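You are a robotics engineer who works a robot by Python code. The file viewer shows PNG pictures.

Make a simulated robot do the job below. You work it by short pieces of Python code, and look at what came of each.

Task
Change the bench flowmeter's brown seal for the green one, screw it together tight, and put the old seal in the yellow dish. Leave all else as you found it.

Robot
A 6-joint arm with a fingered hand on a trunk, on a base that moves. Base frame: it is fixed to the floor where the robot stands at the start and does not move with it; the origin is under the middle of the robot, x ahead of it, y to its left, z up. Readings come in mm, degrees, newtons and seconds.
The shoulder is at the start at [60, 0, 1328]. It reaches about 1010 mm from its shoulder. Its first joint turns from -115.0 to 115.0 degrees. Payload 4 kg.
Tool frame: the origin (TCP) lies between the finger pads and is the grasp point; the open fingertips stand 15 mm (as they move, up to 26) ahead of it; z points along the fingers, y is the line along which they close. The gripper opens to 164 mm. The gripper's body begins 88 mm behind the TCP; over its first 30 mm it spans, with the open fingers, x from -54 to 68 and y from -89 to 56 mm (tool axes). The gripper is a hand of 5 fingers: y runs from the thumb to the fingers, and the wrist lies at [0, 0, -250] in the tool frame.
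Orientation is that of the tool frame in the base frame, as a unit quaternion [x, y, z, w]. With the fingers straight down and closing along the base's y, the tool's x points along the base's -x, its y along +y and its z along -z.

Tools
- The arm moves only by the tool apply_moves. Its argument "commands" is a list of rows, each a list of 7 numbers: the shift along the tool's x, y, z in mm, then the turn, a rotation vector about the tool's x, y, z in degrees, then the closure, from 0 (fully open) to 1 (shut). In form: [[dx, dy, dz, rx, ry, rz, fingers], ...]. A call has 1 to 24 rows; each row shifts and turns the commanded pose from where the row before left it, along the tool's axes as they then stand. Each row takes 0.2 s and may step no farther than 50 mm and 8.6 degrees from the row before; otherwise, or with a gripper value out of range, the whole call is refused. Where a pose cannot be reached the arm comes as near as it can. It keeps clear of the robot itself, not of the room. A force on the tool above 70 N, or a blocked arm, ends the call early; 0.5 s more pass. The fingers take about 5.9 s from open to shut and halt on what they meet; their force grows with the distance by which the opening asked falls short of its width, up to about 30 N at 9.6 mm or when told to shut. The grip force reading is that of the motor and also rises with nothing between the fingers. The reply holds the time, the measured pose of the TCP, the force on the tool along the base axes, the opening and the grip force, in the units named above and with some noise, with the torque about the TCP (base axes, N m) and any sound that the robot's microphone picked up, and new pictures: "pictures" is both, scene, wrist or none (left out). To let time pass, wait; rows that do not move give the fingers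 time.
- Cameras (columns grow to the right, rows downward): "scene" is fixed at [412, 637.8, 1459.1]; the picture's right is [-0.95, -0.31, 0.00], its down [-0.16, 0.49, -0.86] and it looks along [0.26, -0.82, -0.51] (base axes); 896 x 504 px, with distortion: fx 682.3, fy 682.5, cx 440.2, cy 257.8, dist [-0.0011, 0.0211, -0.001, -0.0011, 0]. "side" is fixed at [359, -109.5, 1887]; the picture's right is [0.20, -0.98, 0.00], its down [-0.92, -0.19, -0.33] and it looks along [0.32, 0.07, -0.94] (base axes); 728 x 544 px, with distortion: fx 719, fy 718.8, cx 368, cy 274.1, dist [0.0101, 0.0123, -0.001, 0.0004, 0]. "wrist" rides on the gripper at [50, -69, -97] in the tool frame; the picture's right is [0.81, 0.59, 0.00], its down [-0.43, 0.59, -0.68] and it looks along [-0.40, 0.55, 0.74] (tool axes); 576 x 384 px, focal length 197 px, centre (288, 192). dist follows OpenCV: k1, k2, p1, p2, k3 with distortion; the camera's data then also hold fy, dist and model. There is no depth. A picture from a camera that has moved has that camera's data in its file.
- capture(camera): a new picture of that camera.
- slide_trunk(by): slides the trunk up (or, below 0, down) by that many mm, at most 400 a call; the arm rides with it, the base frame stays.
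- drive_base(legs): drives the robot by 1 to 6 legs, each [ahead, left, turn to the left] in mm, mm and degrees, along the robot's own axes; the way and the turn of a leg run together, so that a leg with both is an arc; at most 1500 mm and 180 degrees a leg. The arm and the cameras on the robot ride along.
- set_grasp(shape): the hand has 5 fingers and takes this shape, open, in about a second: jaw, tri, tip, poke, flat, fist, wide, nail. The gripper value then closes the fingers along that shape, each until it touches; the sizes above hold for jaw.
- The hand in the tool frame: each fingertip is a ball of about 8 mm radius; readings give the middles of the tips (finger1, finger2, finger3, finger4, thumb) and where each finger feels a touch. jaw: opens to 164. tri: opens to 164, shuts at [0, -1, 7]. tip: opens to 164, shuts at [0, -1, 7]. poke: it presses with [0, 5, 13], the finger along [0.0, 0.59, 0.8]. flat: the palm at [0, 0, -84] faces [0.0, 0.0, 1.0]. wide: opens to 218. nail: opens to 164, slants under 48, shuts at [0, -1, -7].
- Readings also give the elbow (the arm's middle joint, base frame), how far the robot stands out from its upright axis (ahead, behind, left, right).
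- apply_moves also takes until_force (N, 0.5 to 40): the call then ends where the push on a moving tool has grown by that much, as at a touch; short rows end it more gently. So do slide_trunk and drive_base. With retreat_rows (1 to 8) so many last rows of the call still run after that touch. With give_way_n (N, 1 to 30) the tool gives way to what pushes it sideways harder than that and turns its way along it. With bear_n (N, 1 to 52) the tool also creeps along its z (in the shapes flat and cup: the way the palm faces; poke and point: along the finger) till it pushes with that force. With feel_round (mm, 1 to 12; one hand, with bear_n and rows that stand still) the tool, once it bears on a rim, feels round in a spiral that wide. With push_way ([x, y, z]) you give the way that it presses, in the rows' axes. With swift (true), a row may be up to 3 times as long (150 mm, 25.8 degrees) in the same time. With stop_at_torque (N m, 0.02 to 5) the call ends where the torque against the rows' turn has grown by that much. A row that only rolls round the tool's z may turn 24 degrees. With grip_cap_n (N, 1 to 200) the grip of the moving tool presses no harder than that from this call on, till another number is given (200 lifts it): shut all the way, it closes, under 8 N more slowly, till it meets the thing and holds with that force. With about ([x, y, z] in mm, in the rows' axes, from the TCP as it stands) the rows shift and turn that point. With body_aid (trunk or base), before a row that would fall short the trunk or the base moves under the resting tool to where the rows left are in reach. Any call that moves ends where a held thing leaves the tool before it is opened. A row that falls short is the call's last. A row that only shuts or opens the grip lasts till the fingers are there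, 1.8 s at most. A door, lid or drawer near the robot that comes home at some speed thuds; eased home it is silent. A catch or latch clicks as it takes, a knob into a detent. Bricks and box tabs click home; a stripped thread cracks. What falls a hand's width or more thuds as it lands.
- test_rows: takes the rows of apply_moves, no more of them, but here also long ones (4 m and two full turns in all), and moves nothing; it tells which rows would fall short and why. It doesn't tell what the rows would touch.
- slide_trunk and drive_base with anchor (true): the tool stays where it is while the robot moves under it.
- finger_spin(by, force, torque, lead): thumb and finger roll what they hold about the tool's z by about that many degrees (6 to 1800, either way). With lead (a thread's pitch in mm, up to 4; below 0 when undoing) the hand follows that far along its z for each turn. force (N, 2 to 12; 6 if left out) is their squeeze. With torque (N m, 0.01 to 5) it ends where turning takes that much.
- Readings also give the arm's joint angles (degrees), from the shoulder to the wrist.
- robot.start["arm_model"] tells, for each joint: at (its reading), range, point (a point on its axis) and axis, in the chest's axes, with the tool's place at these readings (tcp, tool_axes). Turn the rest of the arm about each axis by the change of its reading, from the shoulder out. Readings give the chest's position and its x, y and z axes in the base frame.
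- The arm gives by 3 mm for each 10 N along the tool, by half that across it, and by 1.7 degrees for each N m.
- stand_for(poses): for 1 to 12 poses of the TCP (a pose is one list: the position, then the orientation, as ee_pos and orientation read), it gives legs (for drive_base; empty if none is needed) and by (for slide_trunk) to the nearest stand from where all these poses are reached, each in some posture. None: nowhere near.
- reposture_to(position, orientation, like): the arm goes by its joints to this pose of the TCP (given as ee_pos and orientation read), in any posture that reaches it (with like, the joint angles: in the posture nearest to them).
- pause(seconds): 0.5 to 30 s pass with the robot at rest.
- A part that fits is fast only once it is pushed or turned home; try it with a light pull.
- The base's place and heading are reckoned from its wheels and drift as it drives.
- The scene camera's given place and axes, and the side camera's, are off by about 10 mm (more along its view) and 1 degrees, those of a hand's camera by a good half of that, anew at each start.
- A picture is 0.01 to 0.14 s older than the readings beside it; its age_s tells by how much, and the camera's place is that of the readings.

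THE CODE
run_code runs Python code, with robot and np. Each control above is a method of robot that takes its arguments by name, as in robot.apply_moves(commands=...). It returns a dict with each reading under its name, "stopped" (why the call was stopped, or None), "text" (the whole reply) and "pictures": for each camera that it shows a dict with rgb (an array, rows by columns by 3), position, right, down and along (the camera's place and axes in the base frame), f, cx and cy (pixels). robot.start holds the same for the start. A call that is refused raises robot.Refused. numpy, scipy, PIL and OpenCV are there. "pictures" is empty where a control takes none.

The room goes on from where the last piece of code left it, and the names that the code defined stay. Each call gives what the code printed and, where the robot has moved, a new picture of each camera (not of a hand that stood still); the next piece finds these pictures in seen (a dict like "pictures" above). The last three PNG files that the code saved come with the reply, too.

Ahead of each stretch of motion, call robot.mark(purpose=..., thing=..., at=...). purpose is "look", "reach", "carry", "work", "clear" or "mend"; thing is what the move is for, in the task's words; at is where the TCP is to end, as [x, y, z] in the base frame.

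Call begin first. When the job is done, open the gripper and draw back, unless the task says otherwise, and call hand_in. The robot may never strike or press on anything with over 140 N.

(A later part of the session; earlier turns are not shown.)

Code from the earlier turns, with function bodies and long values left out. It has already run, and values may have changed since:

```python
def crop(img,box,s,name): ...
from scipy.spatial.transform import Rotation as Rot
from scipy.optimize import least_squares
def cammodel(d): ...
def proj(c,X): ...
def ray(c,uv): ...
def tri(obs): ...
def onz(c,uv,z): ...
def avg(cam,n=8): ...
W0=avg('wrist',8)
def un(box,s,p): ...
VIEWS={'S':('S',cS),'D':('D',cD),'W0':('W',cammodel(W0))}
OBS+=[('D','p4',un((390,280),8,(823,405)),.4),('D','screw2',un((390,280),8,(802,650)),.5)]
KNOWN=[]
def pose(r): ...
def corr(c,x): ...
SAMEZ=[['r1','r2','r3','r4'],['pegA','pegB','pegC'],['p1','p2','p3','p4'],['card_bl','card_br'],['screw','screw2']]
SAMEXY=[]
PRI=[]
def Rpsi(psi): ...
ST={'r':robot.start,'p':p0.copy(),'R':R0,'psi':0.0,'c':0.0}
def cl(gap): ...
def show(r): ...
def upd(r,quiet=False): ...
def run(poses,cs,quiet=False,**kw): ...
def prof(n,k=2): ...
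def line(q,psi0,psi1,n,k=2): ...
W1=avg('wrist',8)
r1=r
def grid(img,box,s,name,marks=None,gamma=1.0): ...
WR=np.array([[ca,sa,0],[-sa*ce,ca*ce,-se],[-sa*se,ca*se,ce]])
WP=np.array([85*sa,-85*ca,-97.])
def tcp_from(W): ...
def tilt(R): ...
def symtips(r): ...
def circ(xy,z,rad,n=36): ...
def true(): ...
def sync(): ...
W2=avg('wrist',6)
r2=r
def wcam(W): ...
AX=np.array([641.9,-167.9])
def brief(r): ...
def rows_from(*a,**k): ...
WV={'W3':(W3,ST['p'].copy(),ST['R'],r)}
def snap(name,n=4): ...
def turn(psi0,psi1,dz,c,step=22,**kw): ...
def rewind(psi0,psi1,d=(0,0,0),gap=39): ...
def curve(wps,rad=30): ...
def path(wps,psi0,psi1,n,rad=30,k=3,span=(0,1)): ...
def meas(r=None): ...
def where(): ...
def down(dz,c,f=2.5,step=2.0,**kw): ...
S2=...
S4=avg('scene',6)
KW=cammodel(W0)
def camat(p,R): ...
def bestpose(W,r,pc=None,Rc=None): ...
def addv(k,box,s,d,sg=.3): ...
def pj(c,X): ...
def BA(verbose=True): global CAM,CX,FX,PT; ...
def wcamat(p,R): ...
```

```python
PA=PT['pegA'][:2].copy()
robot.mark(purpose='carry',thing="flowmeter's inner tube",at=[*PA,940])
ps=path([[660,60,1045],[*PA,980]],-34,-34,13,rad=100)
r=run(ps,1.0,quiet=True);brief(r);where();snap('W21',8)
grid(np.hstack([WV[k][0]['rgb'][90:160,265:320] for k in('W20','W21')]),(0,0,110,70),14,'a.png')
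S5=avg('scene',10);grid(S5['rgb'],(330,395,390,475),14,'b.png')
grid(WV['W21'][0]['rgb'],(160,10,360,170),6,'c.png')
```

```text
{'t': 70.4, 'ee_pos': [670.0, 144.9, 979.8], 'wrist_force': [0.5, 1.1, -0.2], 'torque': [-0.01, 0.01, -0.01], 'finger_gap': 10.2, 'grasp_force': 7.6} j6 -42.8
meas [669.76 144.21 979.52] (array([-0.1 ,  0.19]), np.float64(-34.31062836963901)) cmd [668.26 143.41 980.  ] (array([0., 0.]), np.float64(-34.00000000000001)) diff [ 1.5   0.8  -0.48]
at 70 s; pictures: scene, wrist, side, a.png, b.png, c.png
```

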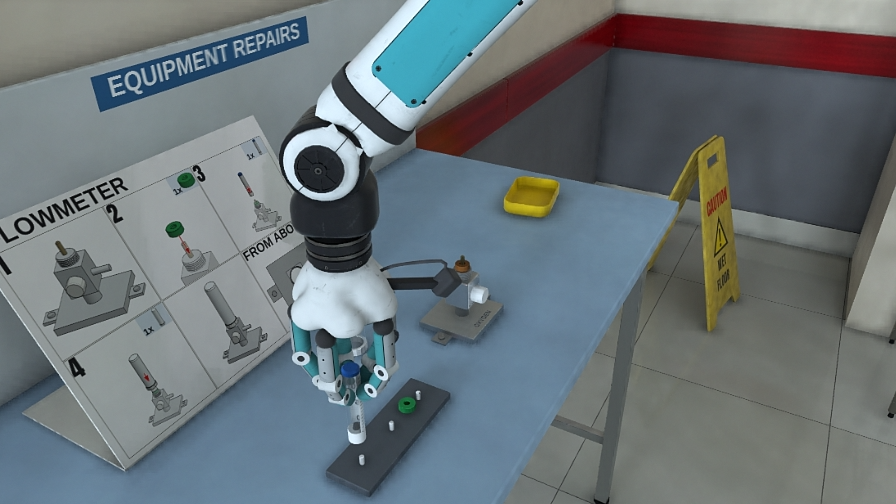

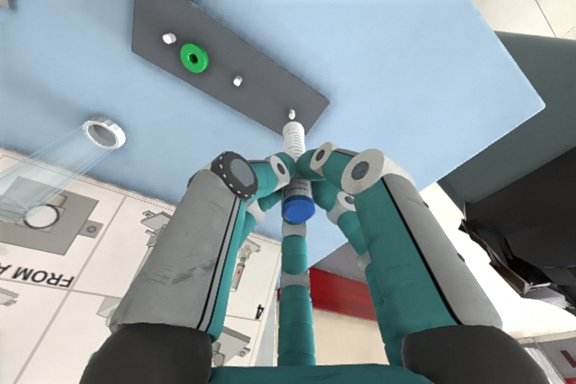

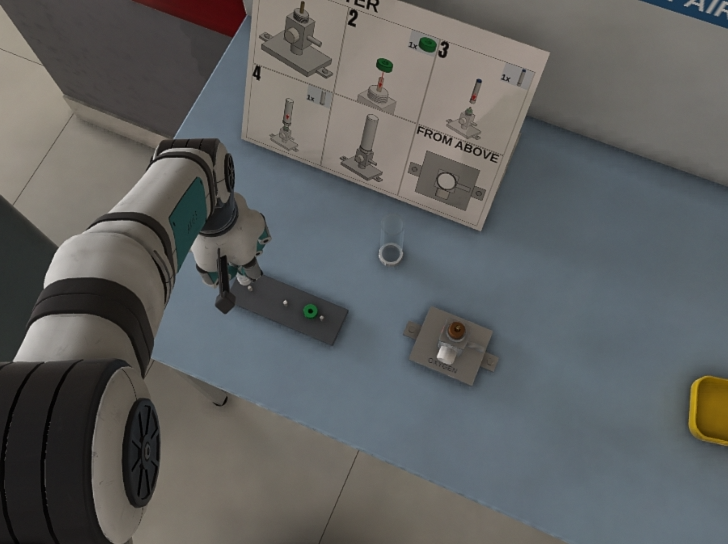

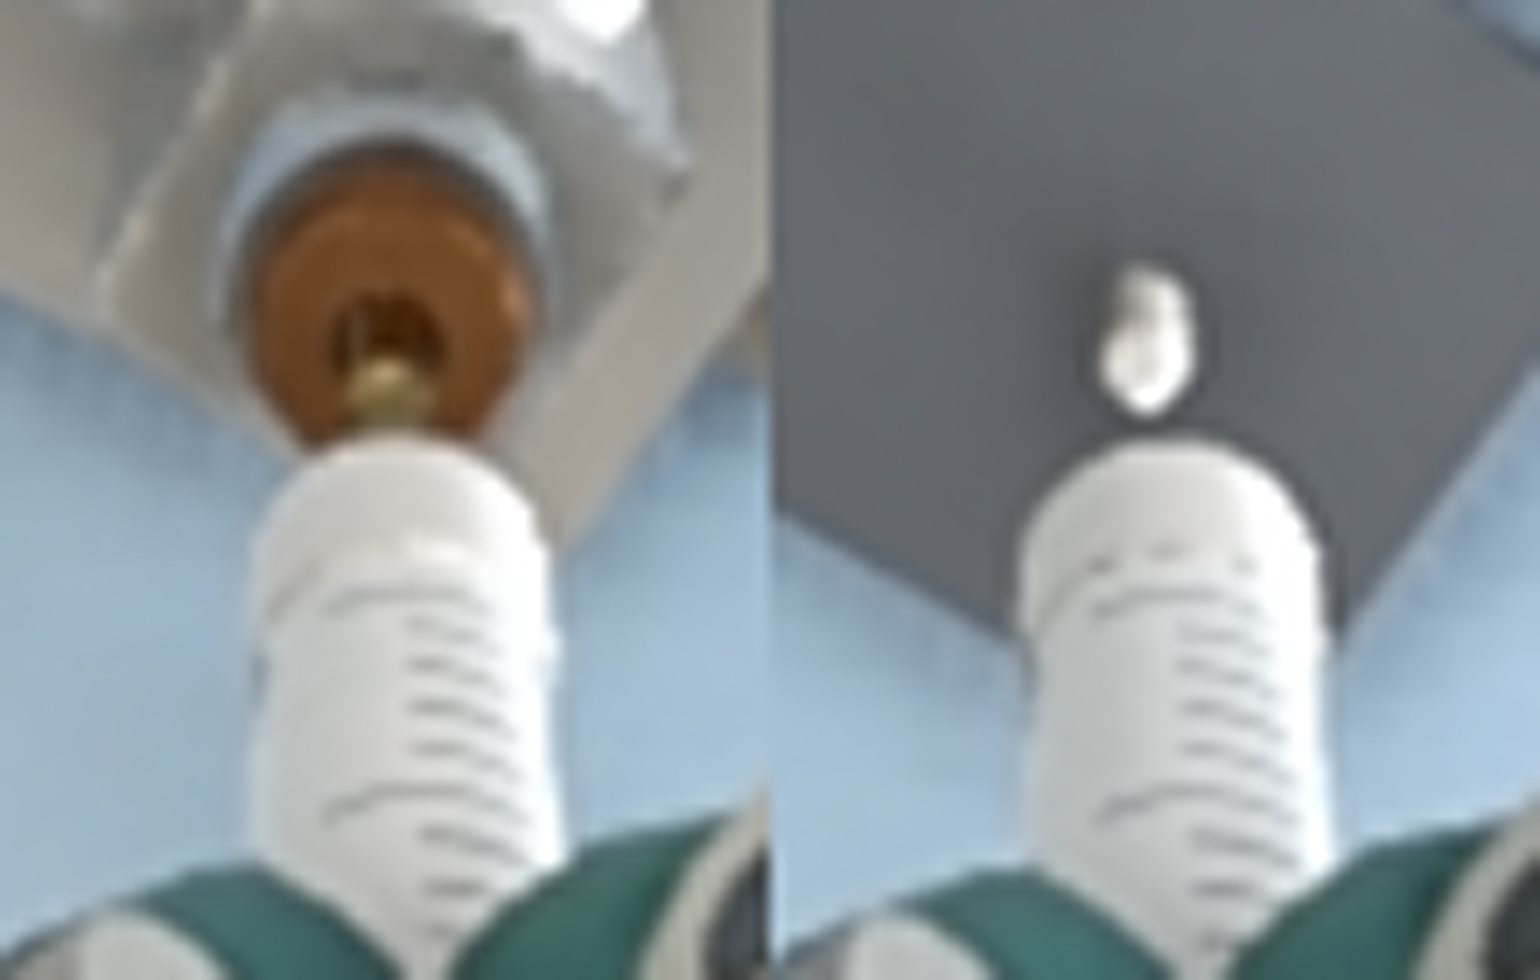

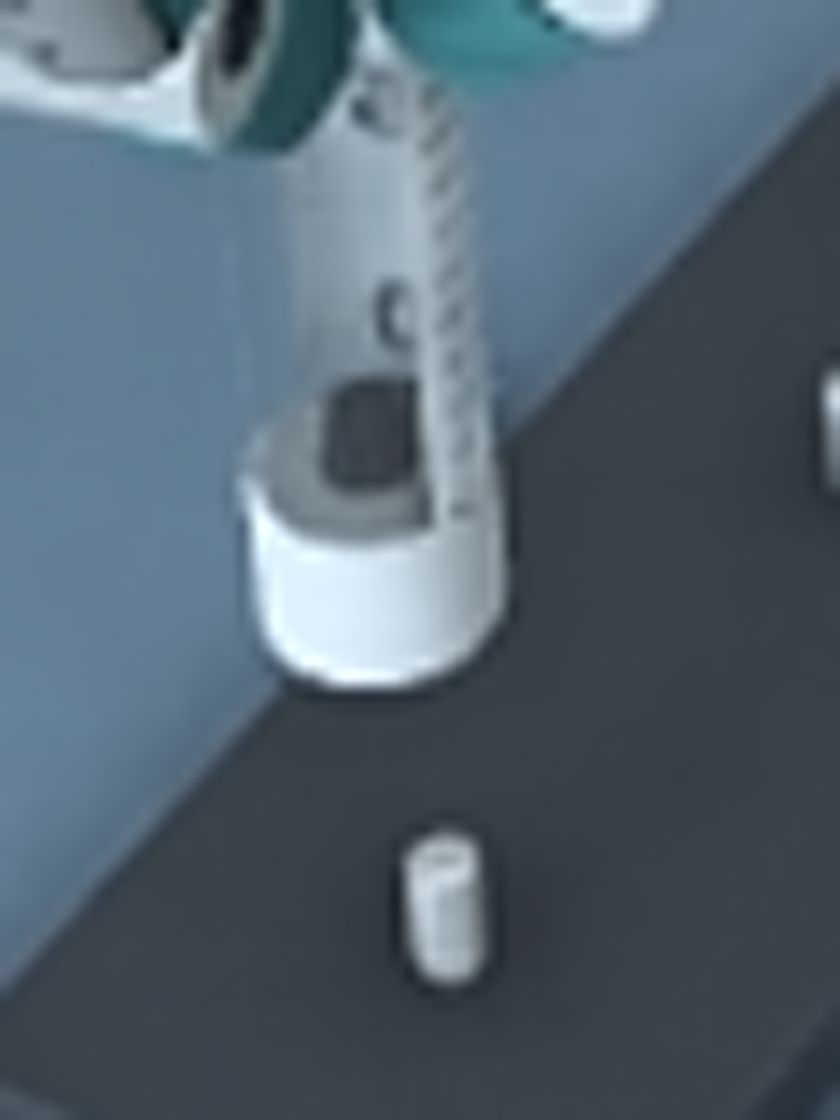

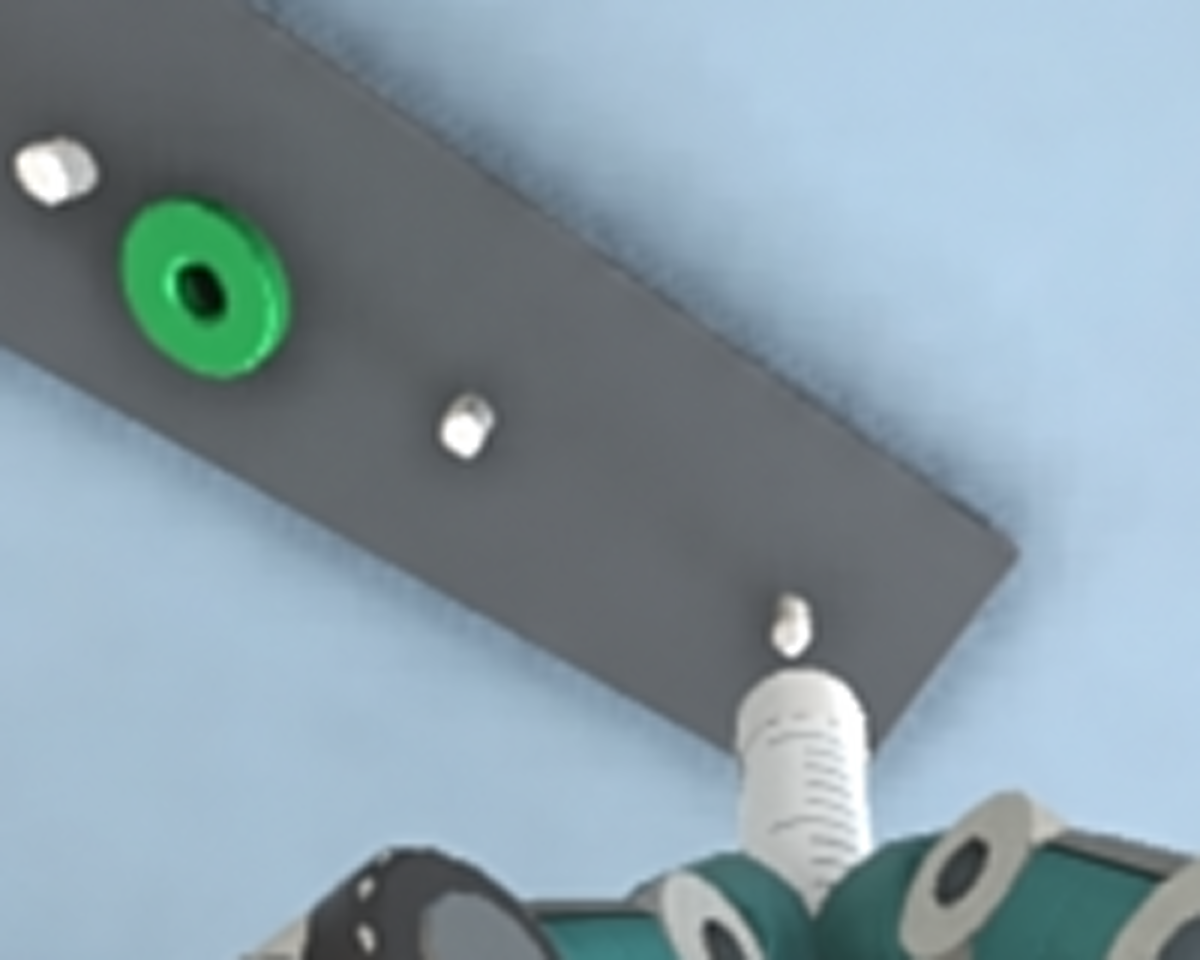

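```python
D1=avg('side',10);grid(D1['rgb'],(430,305,490,365),15,'a.png')
addv('W21',(160,10),6,dict(green=(199,290),pegC=(43,176),pegB=(464,433),pegA=(792,637),r2=(1019,550)))
BA(False);print({k:PT[k] for k in('pegA','green','pin','brown')},CX[2])
c=wcamat([0,0,0],Rpsi(-34))
dz=PT['pin'][2]-1065.7
a=onz(c,un((265,90),14,(388,395)),dz);b=onz(c,un((265,90),14,(378,368)),PT['pegA'][2]-979.6);print(a,b)
print('tube bottom',onz(c,un((265,90),14,(401,583)),946-1025.7))
zb=946-1025.7+979.6
print((proj(CAM['S'],[*PT['pegA'][:2],zb])-[330,395])*14,(proj(CAM['S'],PT['pegA'])-[330,395])*14)
print(onz(CAM['S'],un((330,395),14,(384,600)),zb)-onz(CAM['S'],un((330,395),14,(441,857)),PT['pegA'][2]))
grid(S5['rgb'],(330,395,390,475),14,'b.png',proj(CAM['S'],np.vstack([circ(PT['pegA'][:2],zb,9.5),circ(PT['pegA'][:2],PT['pegA'][2],3,12)])))
```

```text
{'pegA': array([667.99, 143.11, 872.17]), 'green': array([650.5 ,  45.94, 869.23]), 'pin': array([ 641.87, -167.99,  957.31]), 'brown': array([ 641.9 , -167.95,  946.11])} [-3.98 -1.75  4.79  0.6   0.28 -0.11]
[   0.83    0.35 -108.39] [  -1.17   -1.2  -107.43]
tube bottom [  1.33   1.   -79.7 ]
[419.69 599.46] [446.38 853.65]
[ 2.37  0.41 27.73]
at 70 s; pictures: a.png, b.png
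```

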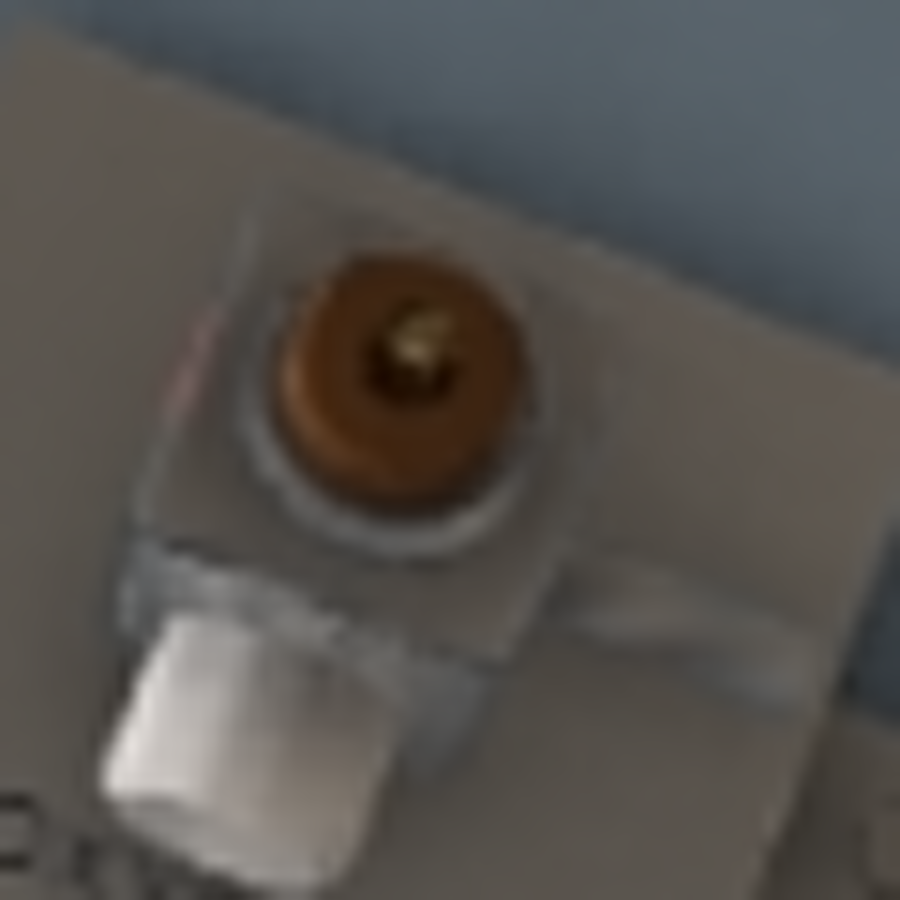

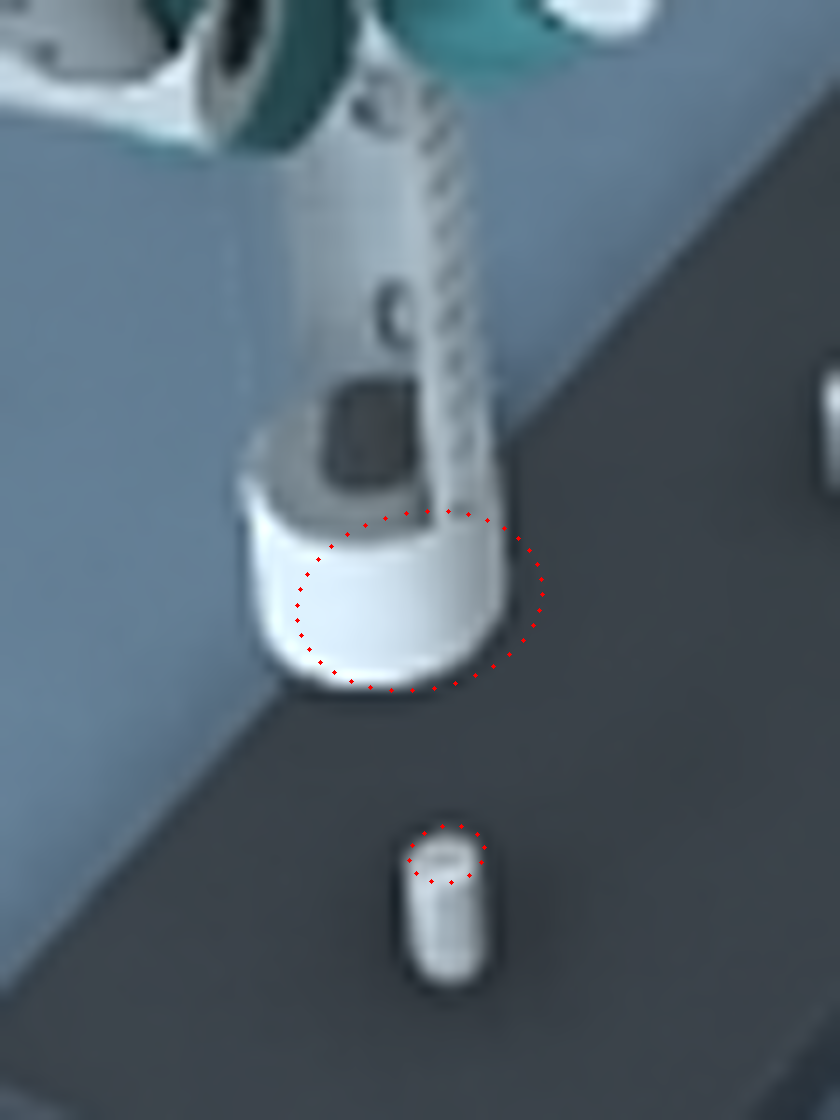

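```python
q=ST['p']+[-1.85,-1.65,0];PAc=q[:2].copy()
robot.mark(purpose='carry',thing="flowmeter's inner tube",at=[*PAc,940])
r=run(line([*PAc,957],-34,-34,3,2),1.0,quiet=True);brief(r);where()
r=down(20,1.0,2.5,2.0);snap('W22')
S5=avg('scene',6);grid(S5['rgb'],(330,395,390,475),14,'b.png')
grid(np.hstack([WV[k][0]['rgb'][80:240,240:350] for k in('W21','W22')]),(0,0,220,160),5,'a.png')
```

```text
{'t': 71.3, 'ee_pos': [666.6, 141.8, 958.9], 'wrist_force': [0.0, -0.2, -0.5], 'torque': [0.01, -0.02, 0.0], 'finger_gap': 10.3, 'grasp_force': 7.6} j6 -43.1
meas [666.76 141.32 958.72] (array([-0.13,  0.22]), np.float64(-34.33315822140266)) cmd [666.41 141.76 957.  ] (array([0., 0.]), np.float64(-34.00000000000001)) diff [ 0.36 -0.44  1.72]
{'t': 74.1, 'stopped': "stopped in row 10: the force on the tool changed by as much as was asked; the commanded pose now lies on the row's line, as far along as the tool got", 'ee_pos': [667.9, 141.0, 939.8], 'wrist_force': [-0.5, 0.2, 0.4], 'torque': [0.05, 0.01, 0.04], 'finger_gap': 10.1, 'grasp_force': 7.7} j6 -43.2
  >> stopped in row 10: the force on the tool changed by as much as was asked; the commanded pose now lies on the row's line, as far along as the tool got
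meas [667.81 140.97 940.19] (array([-0.14,  0.21]), np.float64(-34.28209028859089)) cmd [666.41 141.76 940.19] (array([0., 0.]), np.float64(-34.00000000000001)) diff [ 1.41 -0.79  0.  ]
at 74 s; pictures: scene, wrist, side, b.png, a.png
```

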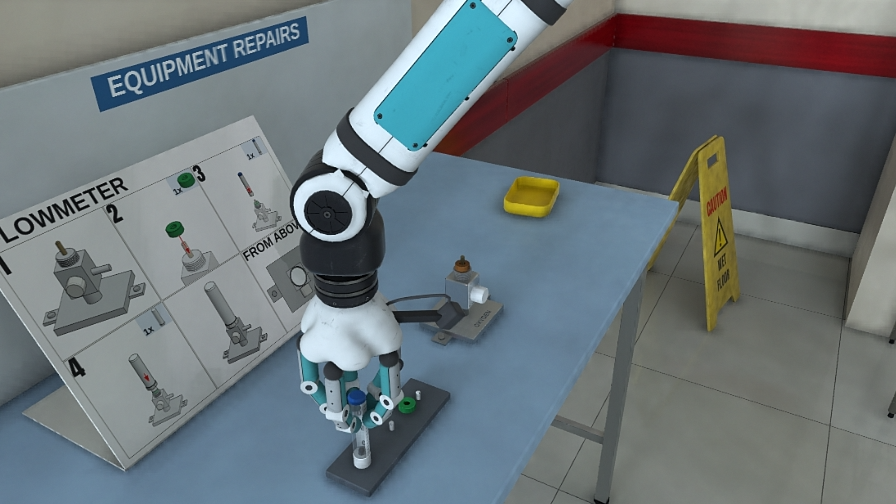

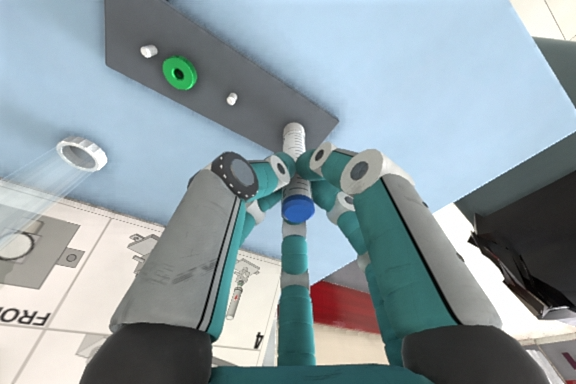

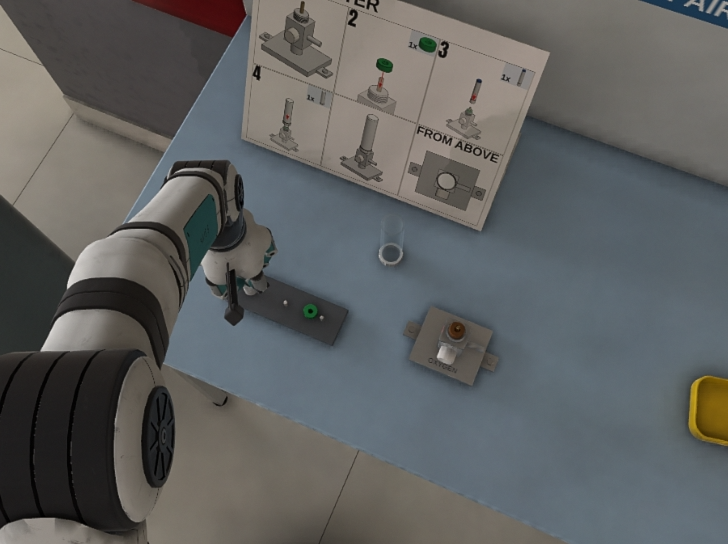

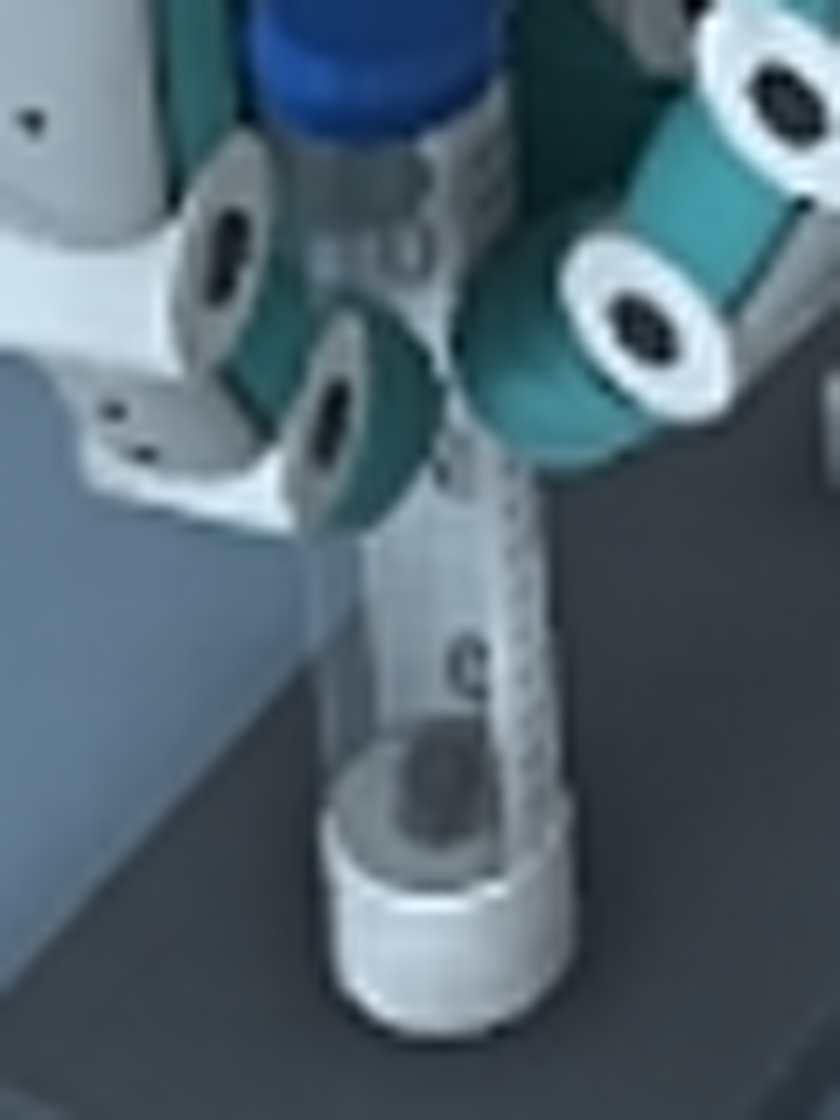

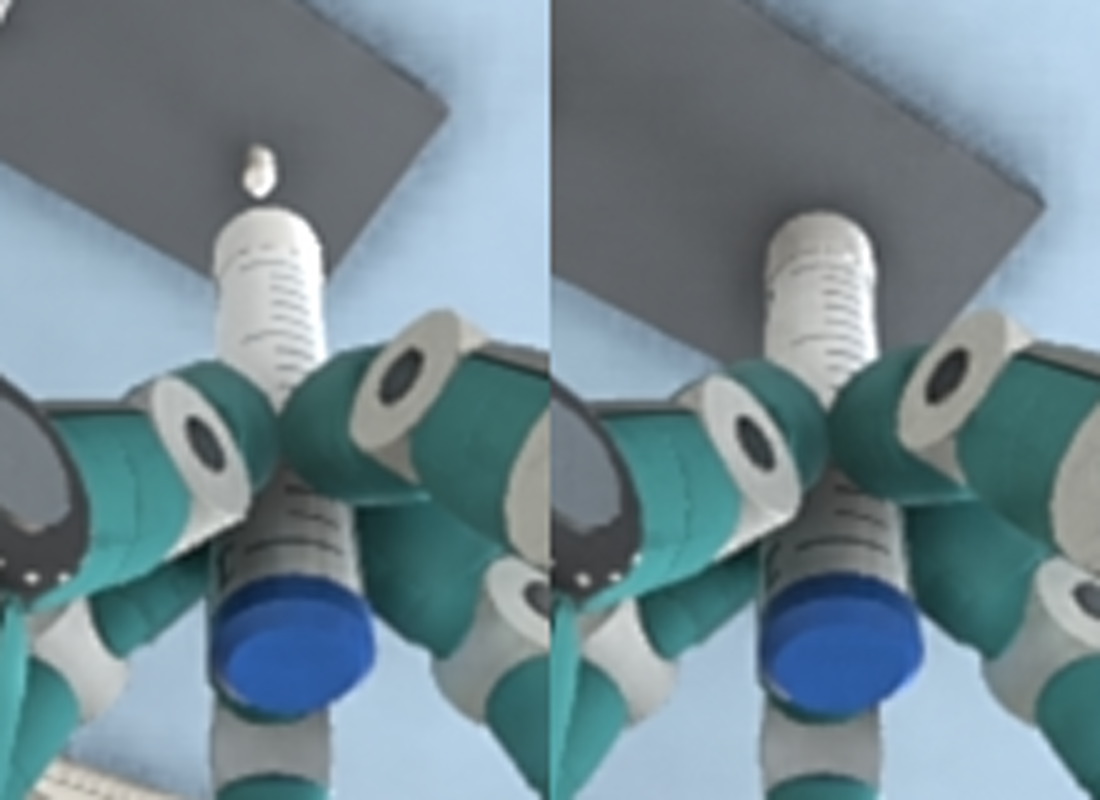

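```python
TUBE_PARK=ST['p'].copy()
robot.mark(purpose='clear',thing="flowmeter's inner tube",at=[662,105,1015])
ps=[(ST['p'].copy(),ST['R'])]+path([[*PAc,1010],[662,105,1020]],-34,-34,6,rad=25,k=2)
r=run(ps,cl(40),quiet=True);brief(r)
robot.mark(purpose='reach',thing="brown seal",at=[*AX,1000])
r=upd(robot.set_grasp(shape='nail'));where()
```

```text
{'t': 77.2, 'ee_pos': [662.6, 104.5, 1019.8], 'wrist_force': [0.3, -1.0, 0.2], 'torque': [0.02, -0.02, -0.01], 'finger_gap': 40.1, 'grasp_force': 0.0} j6 -46.4
t: 78.1
ee_pos: [662.6, 104.5, 1019.6]
orientation: [0.295, 0.956, 0.001, -0.001]
wrist_force: [0.4, -0.4, -0.5]
torque: [-0.02, -0.01, 0.0]
finger_gap: 156.4
grasp_force: 0.0
shape: nail
fingertips: [[110.6, -35.6, -6.5], [51.8, 71.3, 7.2], [-52.2, 72.4, 7.4], [-110.4, -35.7, -8.4], [0.9, -89.1, 7.0]]
joint angles: [-9.6, 49.5, 0.0, 85.1, 0.4, 45.2, -46.4]
elbow: [349.1, 51.5, 1528.1]
trunk travel left (down, up): [-856.0, 134.0]
robot x, y, heading: [0.3, 1.4, 0.1]
stands out: [757.0, 308.0, 308.0, 308.0]
chest position: [2.4, 1.9, 1327.0]
chest axes: [[1.0, 0.0, -0.002], [0.0, 1.0, -0.0012], [0.002, 0.0012, 1.0]]
meas [ 662.37  104.04 1019.38] (array([-0.09,  0.19]), np.float64(-34.29017486591534)) cmd [ 662.  105. 1020.] (array([0., 0.]), np.float64(-34.00000000000001)) diff [ 0.37 -0.96 -0.62]
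at 78 s; pictures: scene, wrist, side
```

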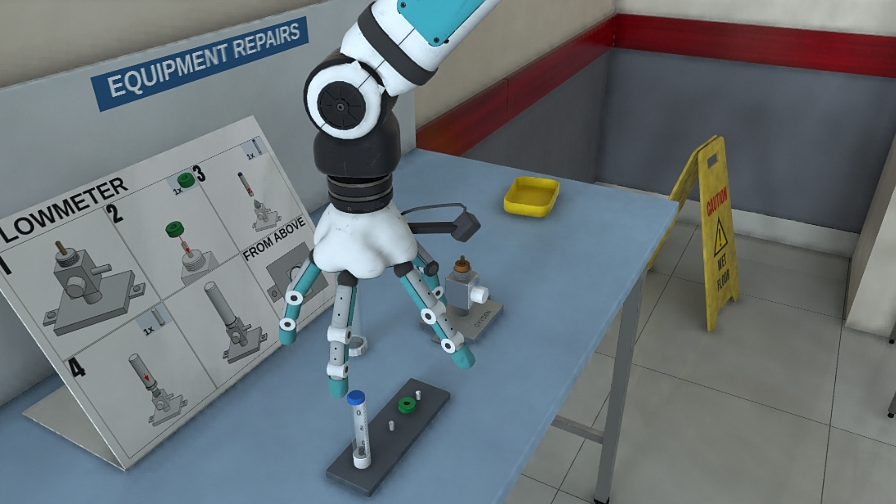

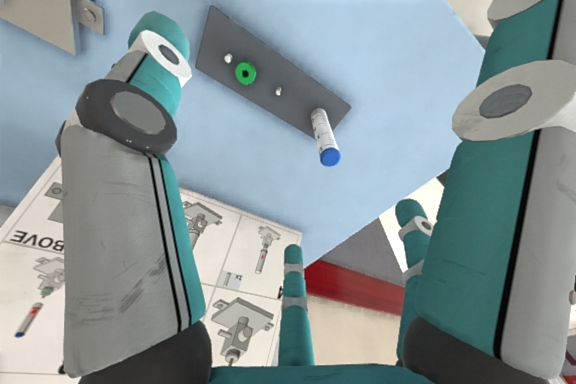

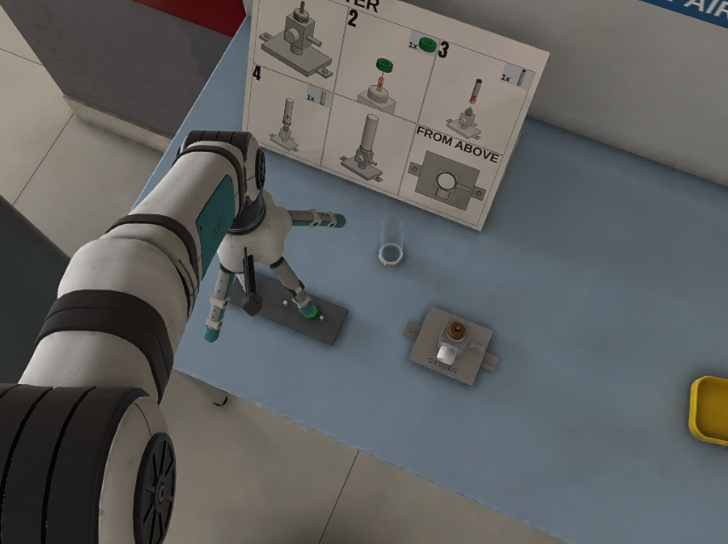

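```python
snap('W23')
robot.mark(purpose='reach',thing="brown seal",at=[*AX,980])
ps=path([[*AX,1025],[*AX,980]],-34,-84,21,rad=40)
r=run(ps,cl(32));where();W=snap('W24',6)
S5=avg('scene',6);grid(S5['rgb'],(415,190,515,310),9,'b.png')
grid(W['rgb'],(215,90,375,240),7,'a.png')
```

```text
t: 83.4
ee_pos: [642.7, -167.8, 980.0]
orientation: [0.67, 0.742, 0.001, 0.001]
wrist_force: [-0.7, 0.3, 0.0]
torque: [-0.01, -0.04, -0.01]
finger_gap: 32.0
grasp_force: 0.0
shape: nail
fingertips: [[111.8, -35.8, -10.0], [14.0, 19.9, -7.1], [-14.5, 20.1, -7.9], [-110.1, -36.5, -9.0], [0.0, -23.9, -6.6]]
joint angles: [16.2, 53.3, 0.0, 85.4, 0.2, 41.1, -22.2]
elbow: [354.1, -84.7, 1506.8]
joints allow a turn about the tool's z of: [190.0, -150.0]
trunk travel left (down, up): [-856.0, 134.0]
robot x, y, heading: [0.3, 1.4, 0.1]
stands out: [714.0, 308.0, 308.0, 308.0]
chest position: [3.3, 0.5, 1329.0]
chest axes: [[1.0, 0.0, -0.002], [0.0, 1.0, -0.0001], [0.002, 0.0001, 1.0]]
meas [ 642.27 -168.02  979.13] (array([0.2 , 0.04]), np.float64(-84.14444531562731)) cmd [ 641.9 -167.9  980. ] (array([0., 0.]), np.float64(-84.0)) diff [ 0.37 -0.12 -0.87]
at 83 s; pictures: scene, wrist, side, b.png, a.png
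```

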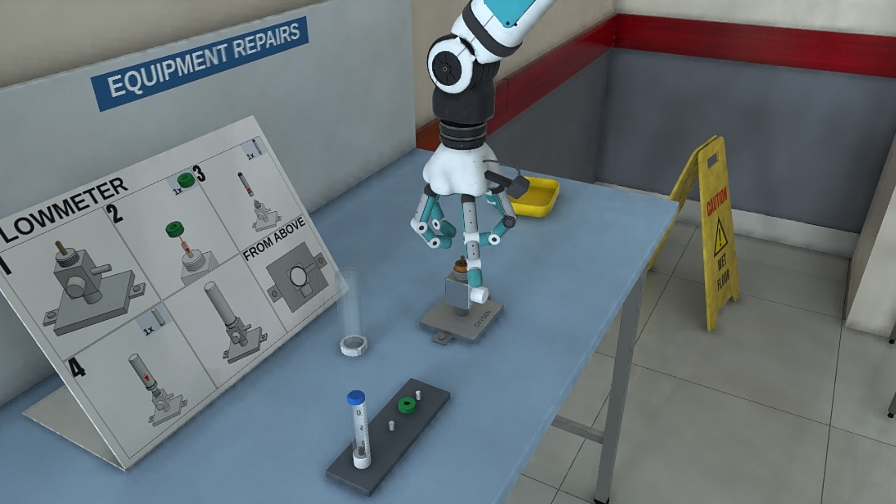

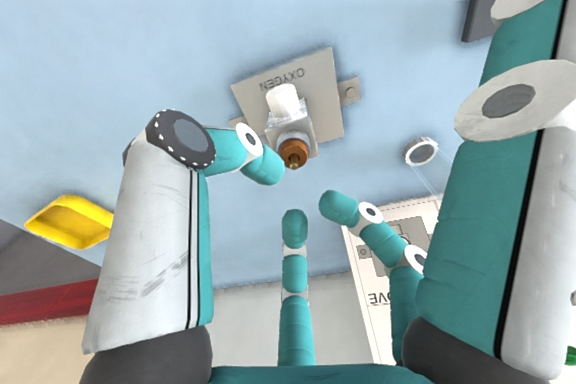

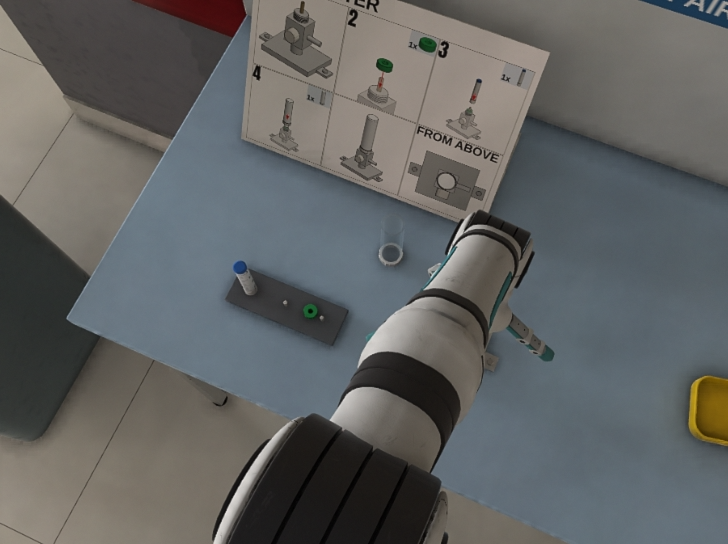

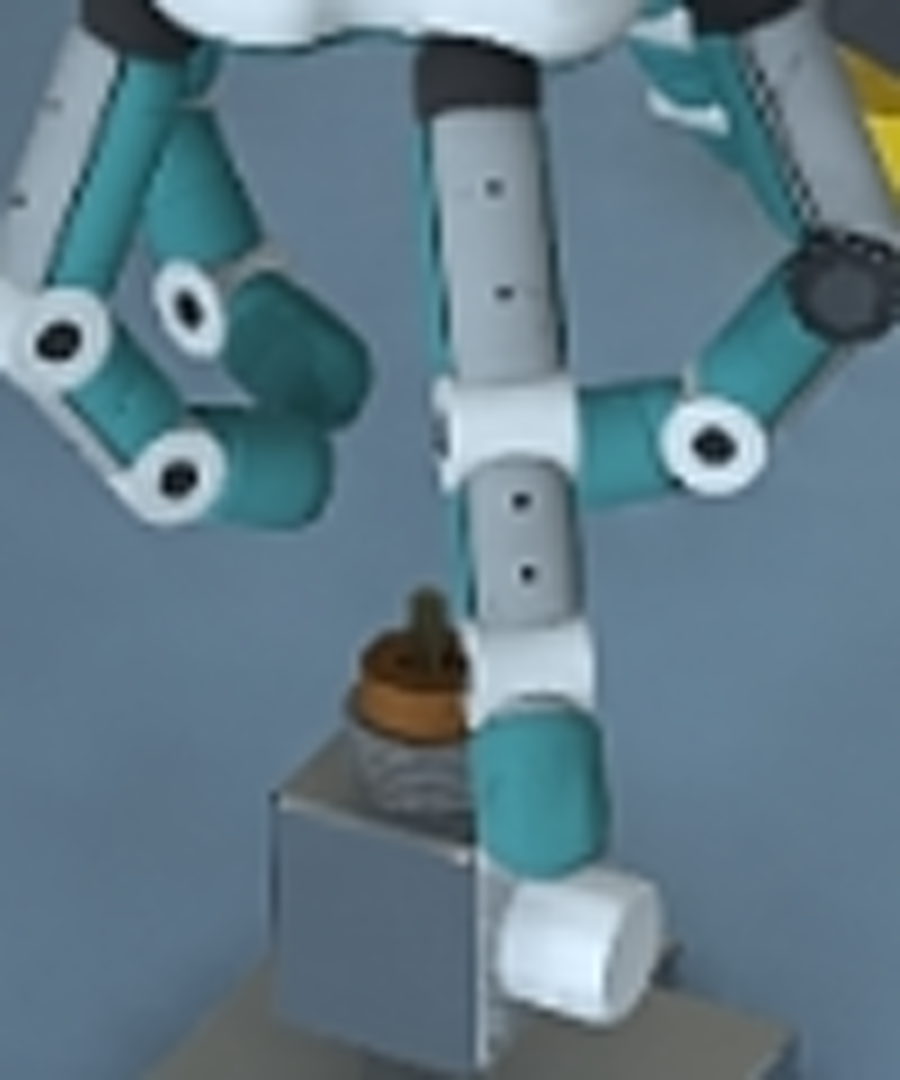

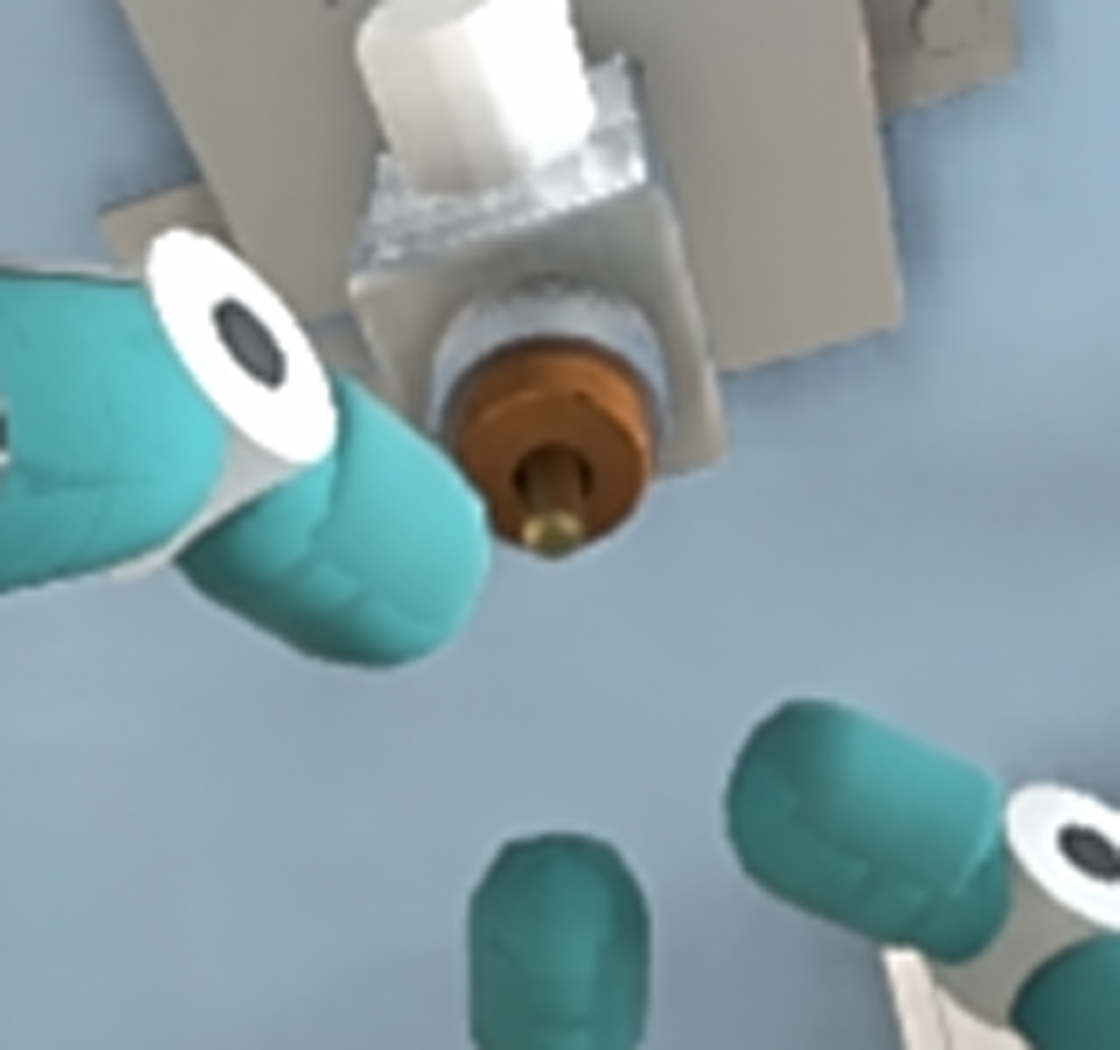

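```python
addv('W24',(215,90),7,dict(pin=(553,533),brown=(553,477),p1=(903,325)))
addv('D',(430,305),15,dict(pin=(420,333),brown=(408,370)),.4)
grid(W['rgb'],(220,35,370,175),7,'c.png')
BA(False);print({k:PT[k] for k in('pegA','green','pin','brown','r1')},CX[2])
c=CAM['W24'];a=PT['pin'][:2]
grid(W['rgb'],(265,120,325,180),16,'a.png',proj(c,np.vstack([circ(a,946,11),circ(a,938,11),circ(a,938,13),circ(a,946,4,12)])))
grid(S4['rgb'],(445,248,480,288),24,'b.png',proj(CAM['S'],np.vstack([circ(a,946,11),circ(a,938,11),circ(a,938,13),circ(a,946,4,12)])))
```

```text
{'pegA': array([667.96, 143.16, 872.13]), 'green': array([650.47,  45.97, 869.2 ]), 'pin': array([ 641.81, -167.82,  956.77]), 'brown': array([ 641.85, -167.78,  946.21]), 'r1': array([702.36, 165.23, 860.68])} [-3.91 -1.74  4.72  0.59  0.28 -0.11]
at 83 s; pictures: c.png, a.png, b.png
```

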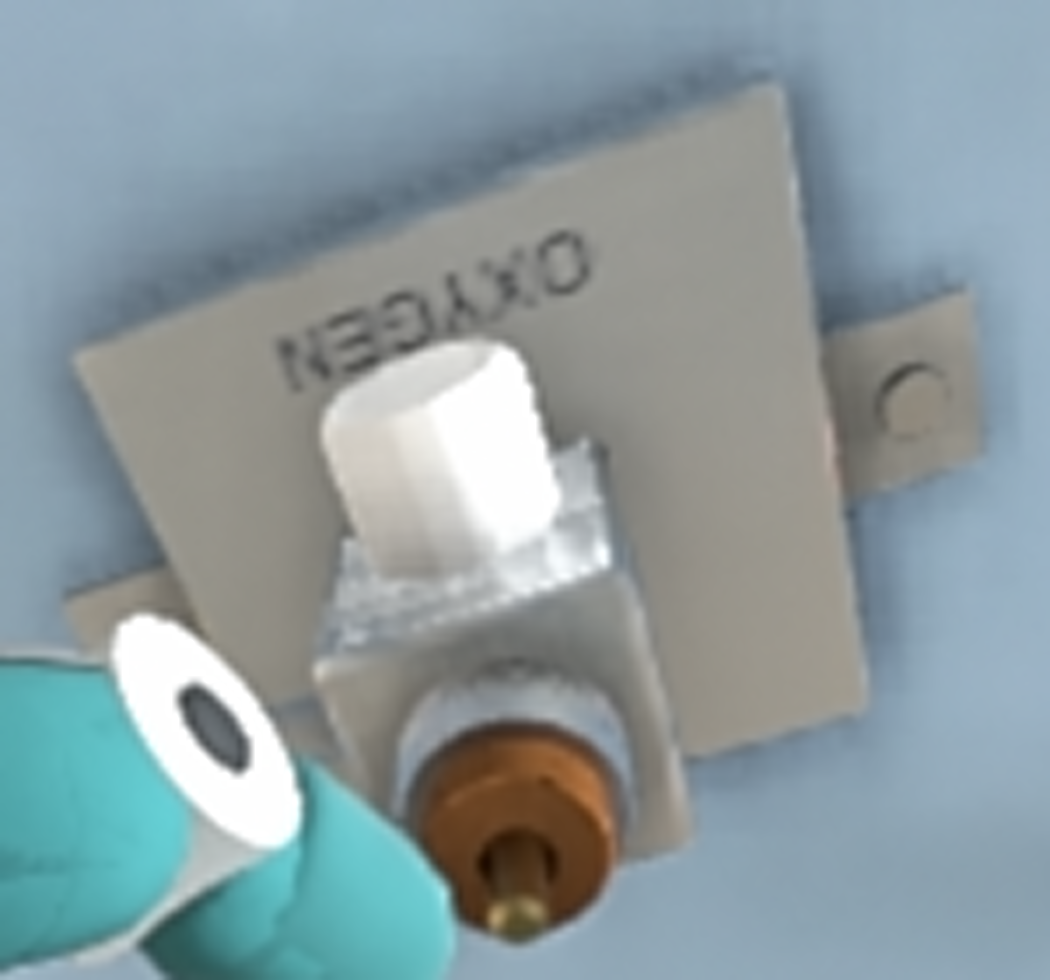

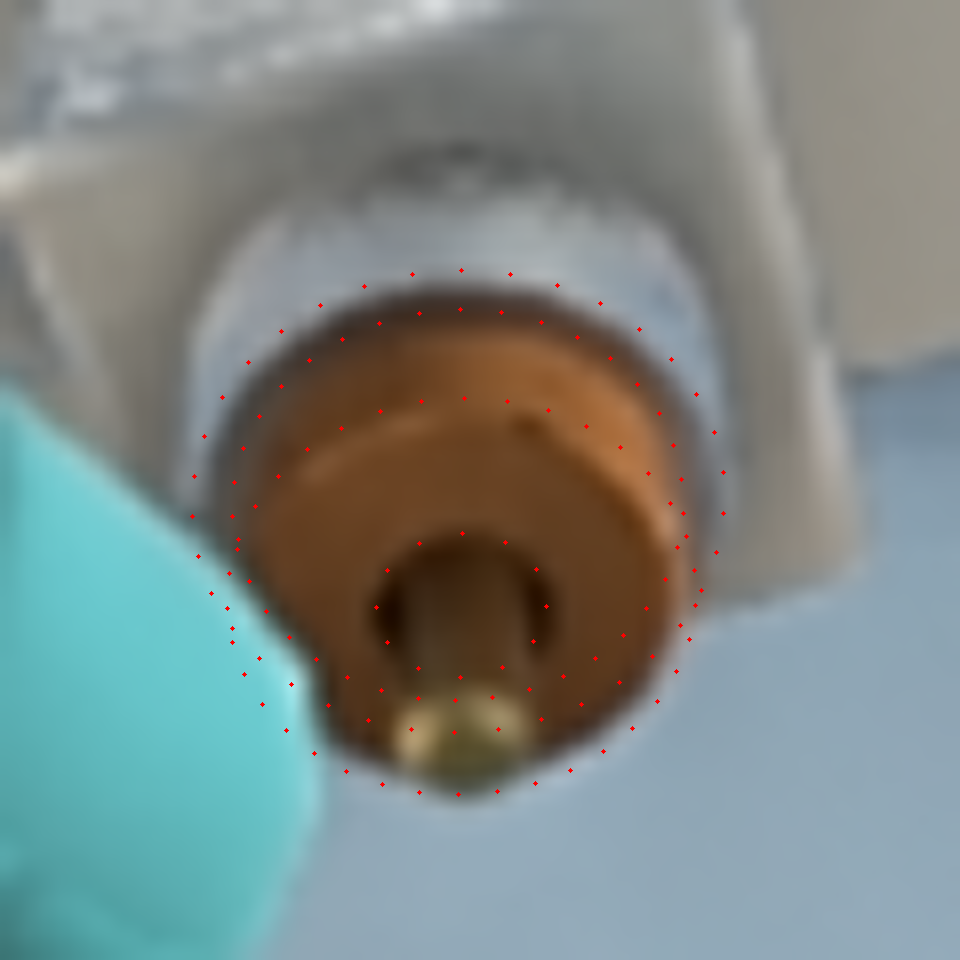

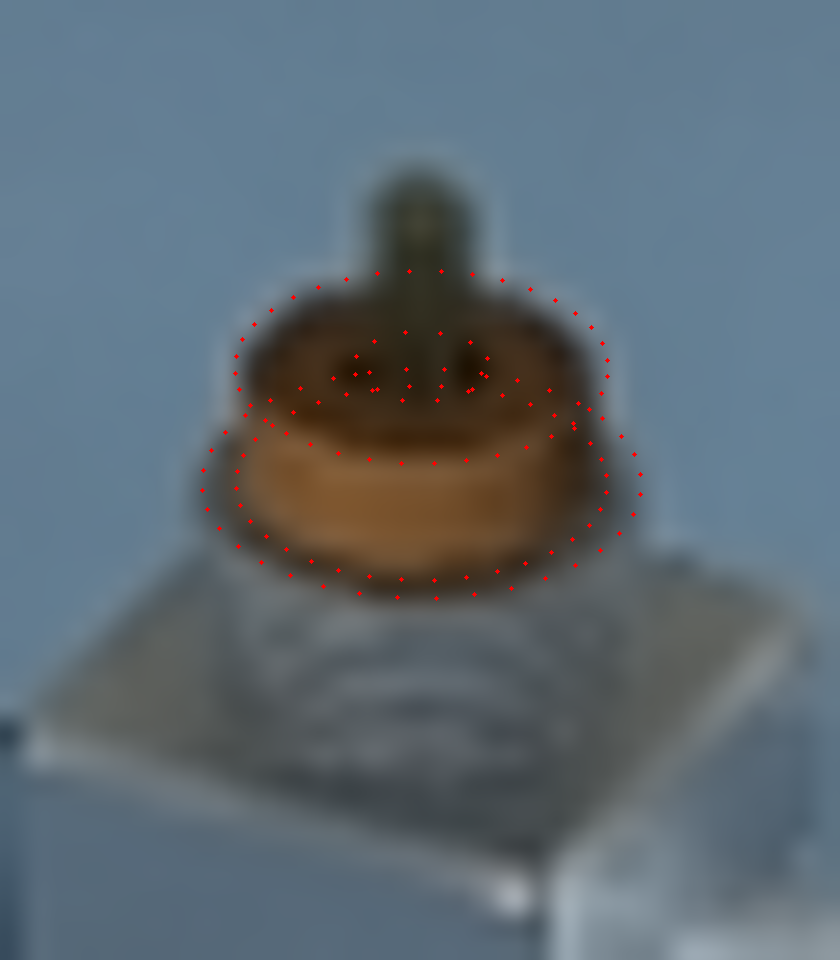

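```python
robot.mark(purpose='reach',thing="brown seal",at=[*AX,940.5])
r=run(line([641.7,-167.8,940.5],-84,-84,5,2),cl(32),quiet=True);brief(r);where();snap('W25')
r=run([(ST['p'],ST['R'])]*2,1.0,grip_cap_n=5);where();snap('W26')
grid(np.hstack([WV[k][0]['rgb'][135:250,240:350] for k in('W25','W26')]),(0,0,220,115),7,'a.png')
S5=avg('scene',6);grid(S5['rgb'],(415,220,515,310),9,'b.png')
```

```text
{'t': 84.7, 'ee_pos': [641.5, -168.0, 940.6], 'wrist_force': [-0.8, 0.8, -0.3], 'torque': [0.0, 0.01, -0.01], 'finger_gap': 32.0, 'grasp_force': 0.0} j6 -22.2
meas [ 641.55 -166.99  940.41] (array([-0.03,  0.01]), np.float64(-84.08727480879126)) cmd [ 641.7 -167.8  940.5] (array([0., 0.]), np.float64(-84.0)) diff [-0.15  0.81 -0.09]
t: 86.4
ee_pos: [642.2, -166.7, 939.5]
orientation: [0.67, 0.742, 0.001, 0.0]
wrist_force: [-1.3, -0.1, 1.1]
mean force: [-0.15, 0.1, 0.6]
torque: [0.04, 0.02, 0.03]
finger_gap: 15.3
grasp_force: 5.2
shape: nail
fingertips: [[100.9, -33.0, -1.3], [8.5, 12.8, -8.5], [-9.1, 12.9, -6.9], [-99.6, -32.2, -0.4], [-0.1, -16.0, -7.6]]
touch: [-, [7.5, 8.5, -5.3], [-5.3, 7.7, -4.9], -, [-1.1, -9.5, -3.8]]
joint angles: [16.1, 57.9, 0.0, 83.3, 0.1, 38.6, -22.1]
elbow: [368.5, -91.9, 1484.0]
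joints allow a turn about the tool's z of: [190.0, -150.0]
trunk travel left (down, up): [-856.0, 134.0]
robot x, y, heading: [0.3, 1.4, 0.1]
stands out: [708.0, 308.0, 308.0, 308.0]
chest position: [3.0, 0.6, 1329.0]
chest axes: [[1.0, 0.0, -0.0018], [0.0, 1.0, -0.0002], [0.0018, 0.0002, 1.0]]
meas [ 642.14 -167.06  939.93] (array([0.02, 0.1 ]), np.float64(-84.12298807310303)) cmd [ 641.7 -167.8  940.5] (array([0., 0.]), np.float64(-84.0)) diff [ 0.44  0.74 -0.57]
at 86 s; pictures: scene, wrist, side, a.png, b.png
```

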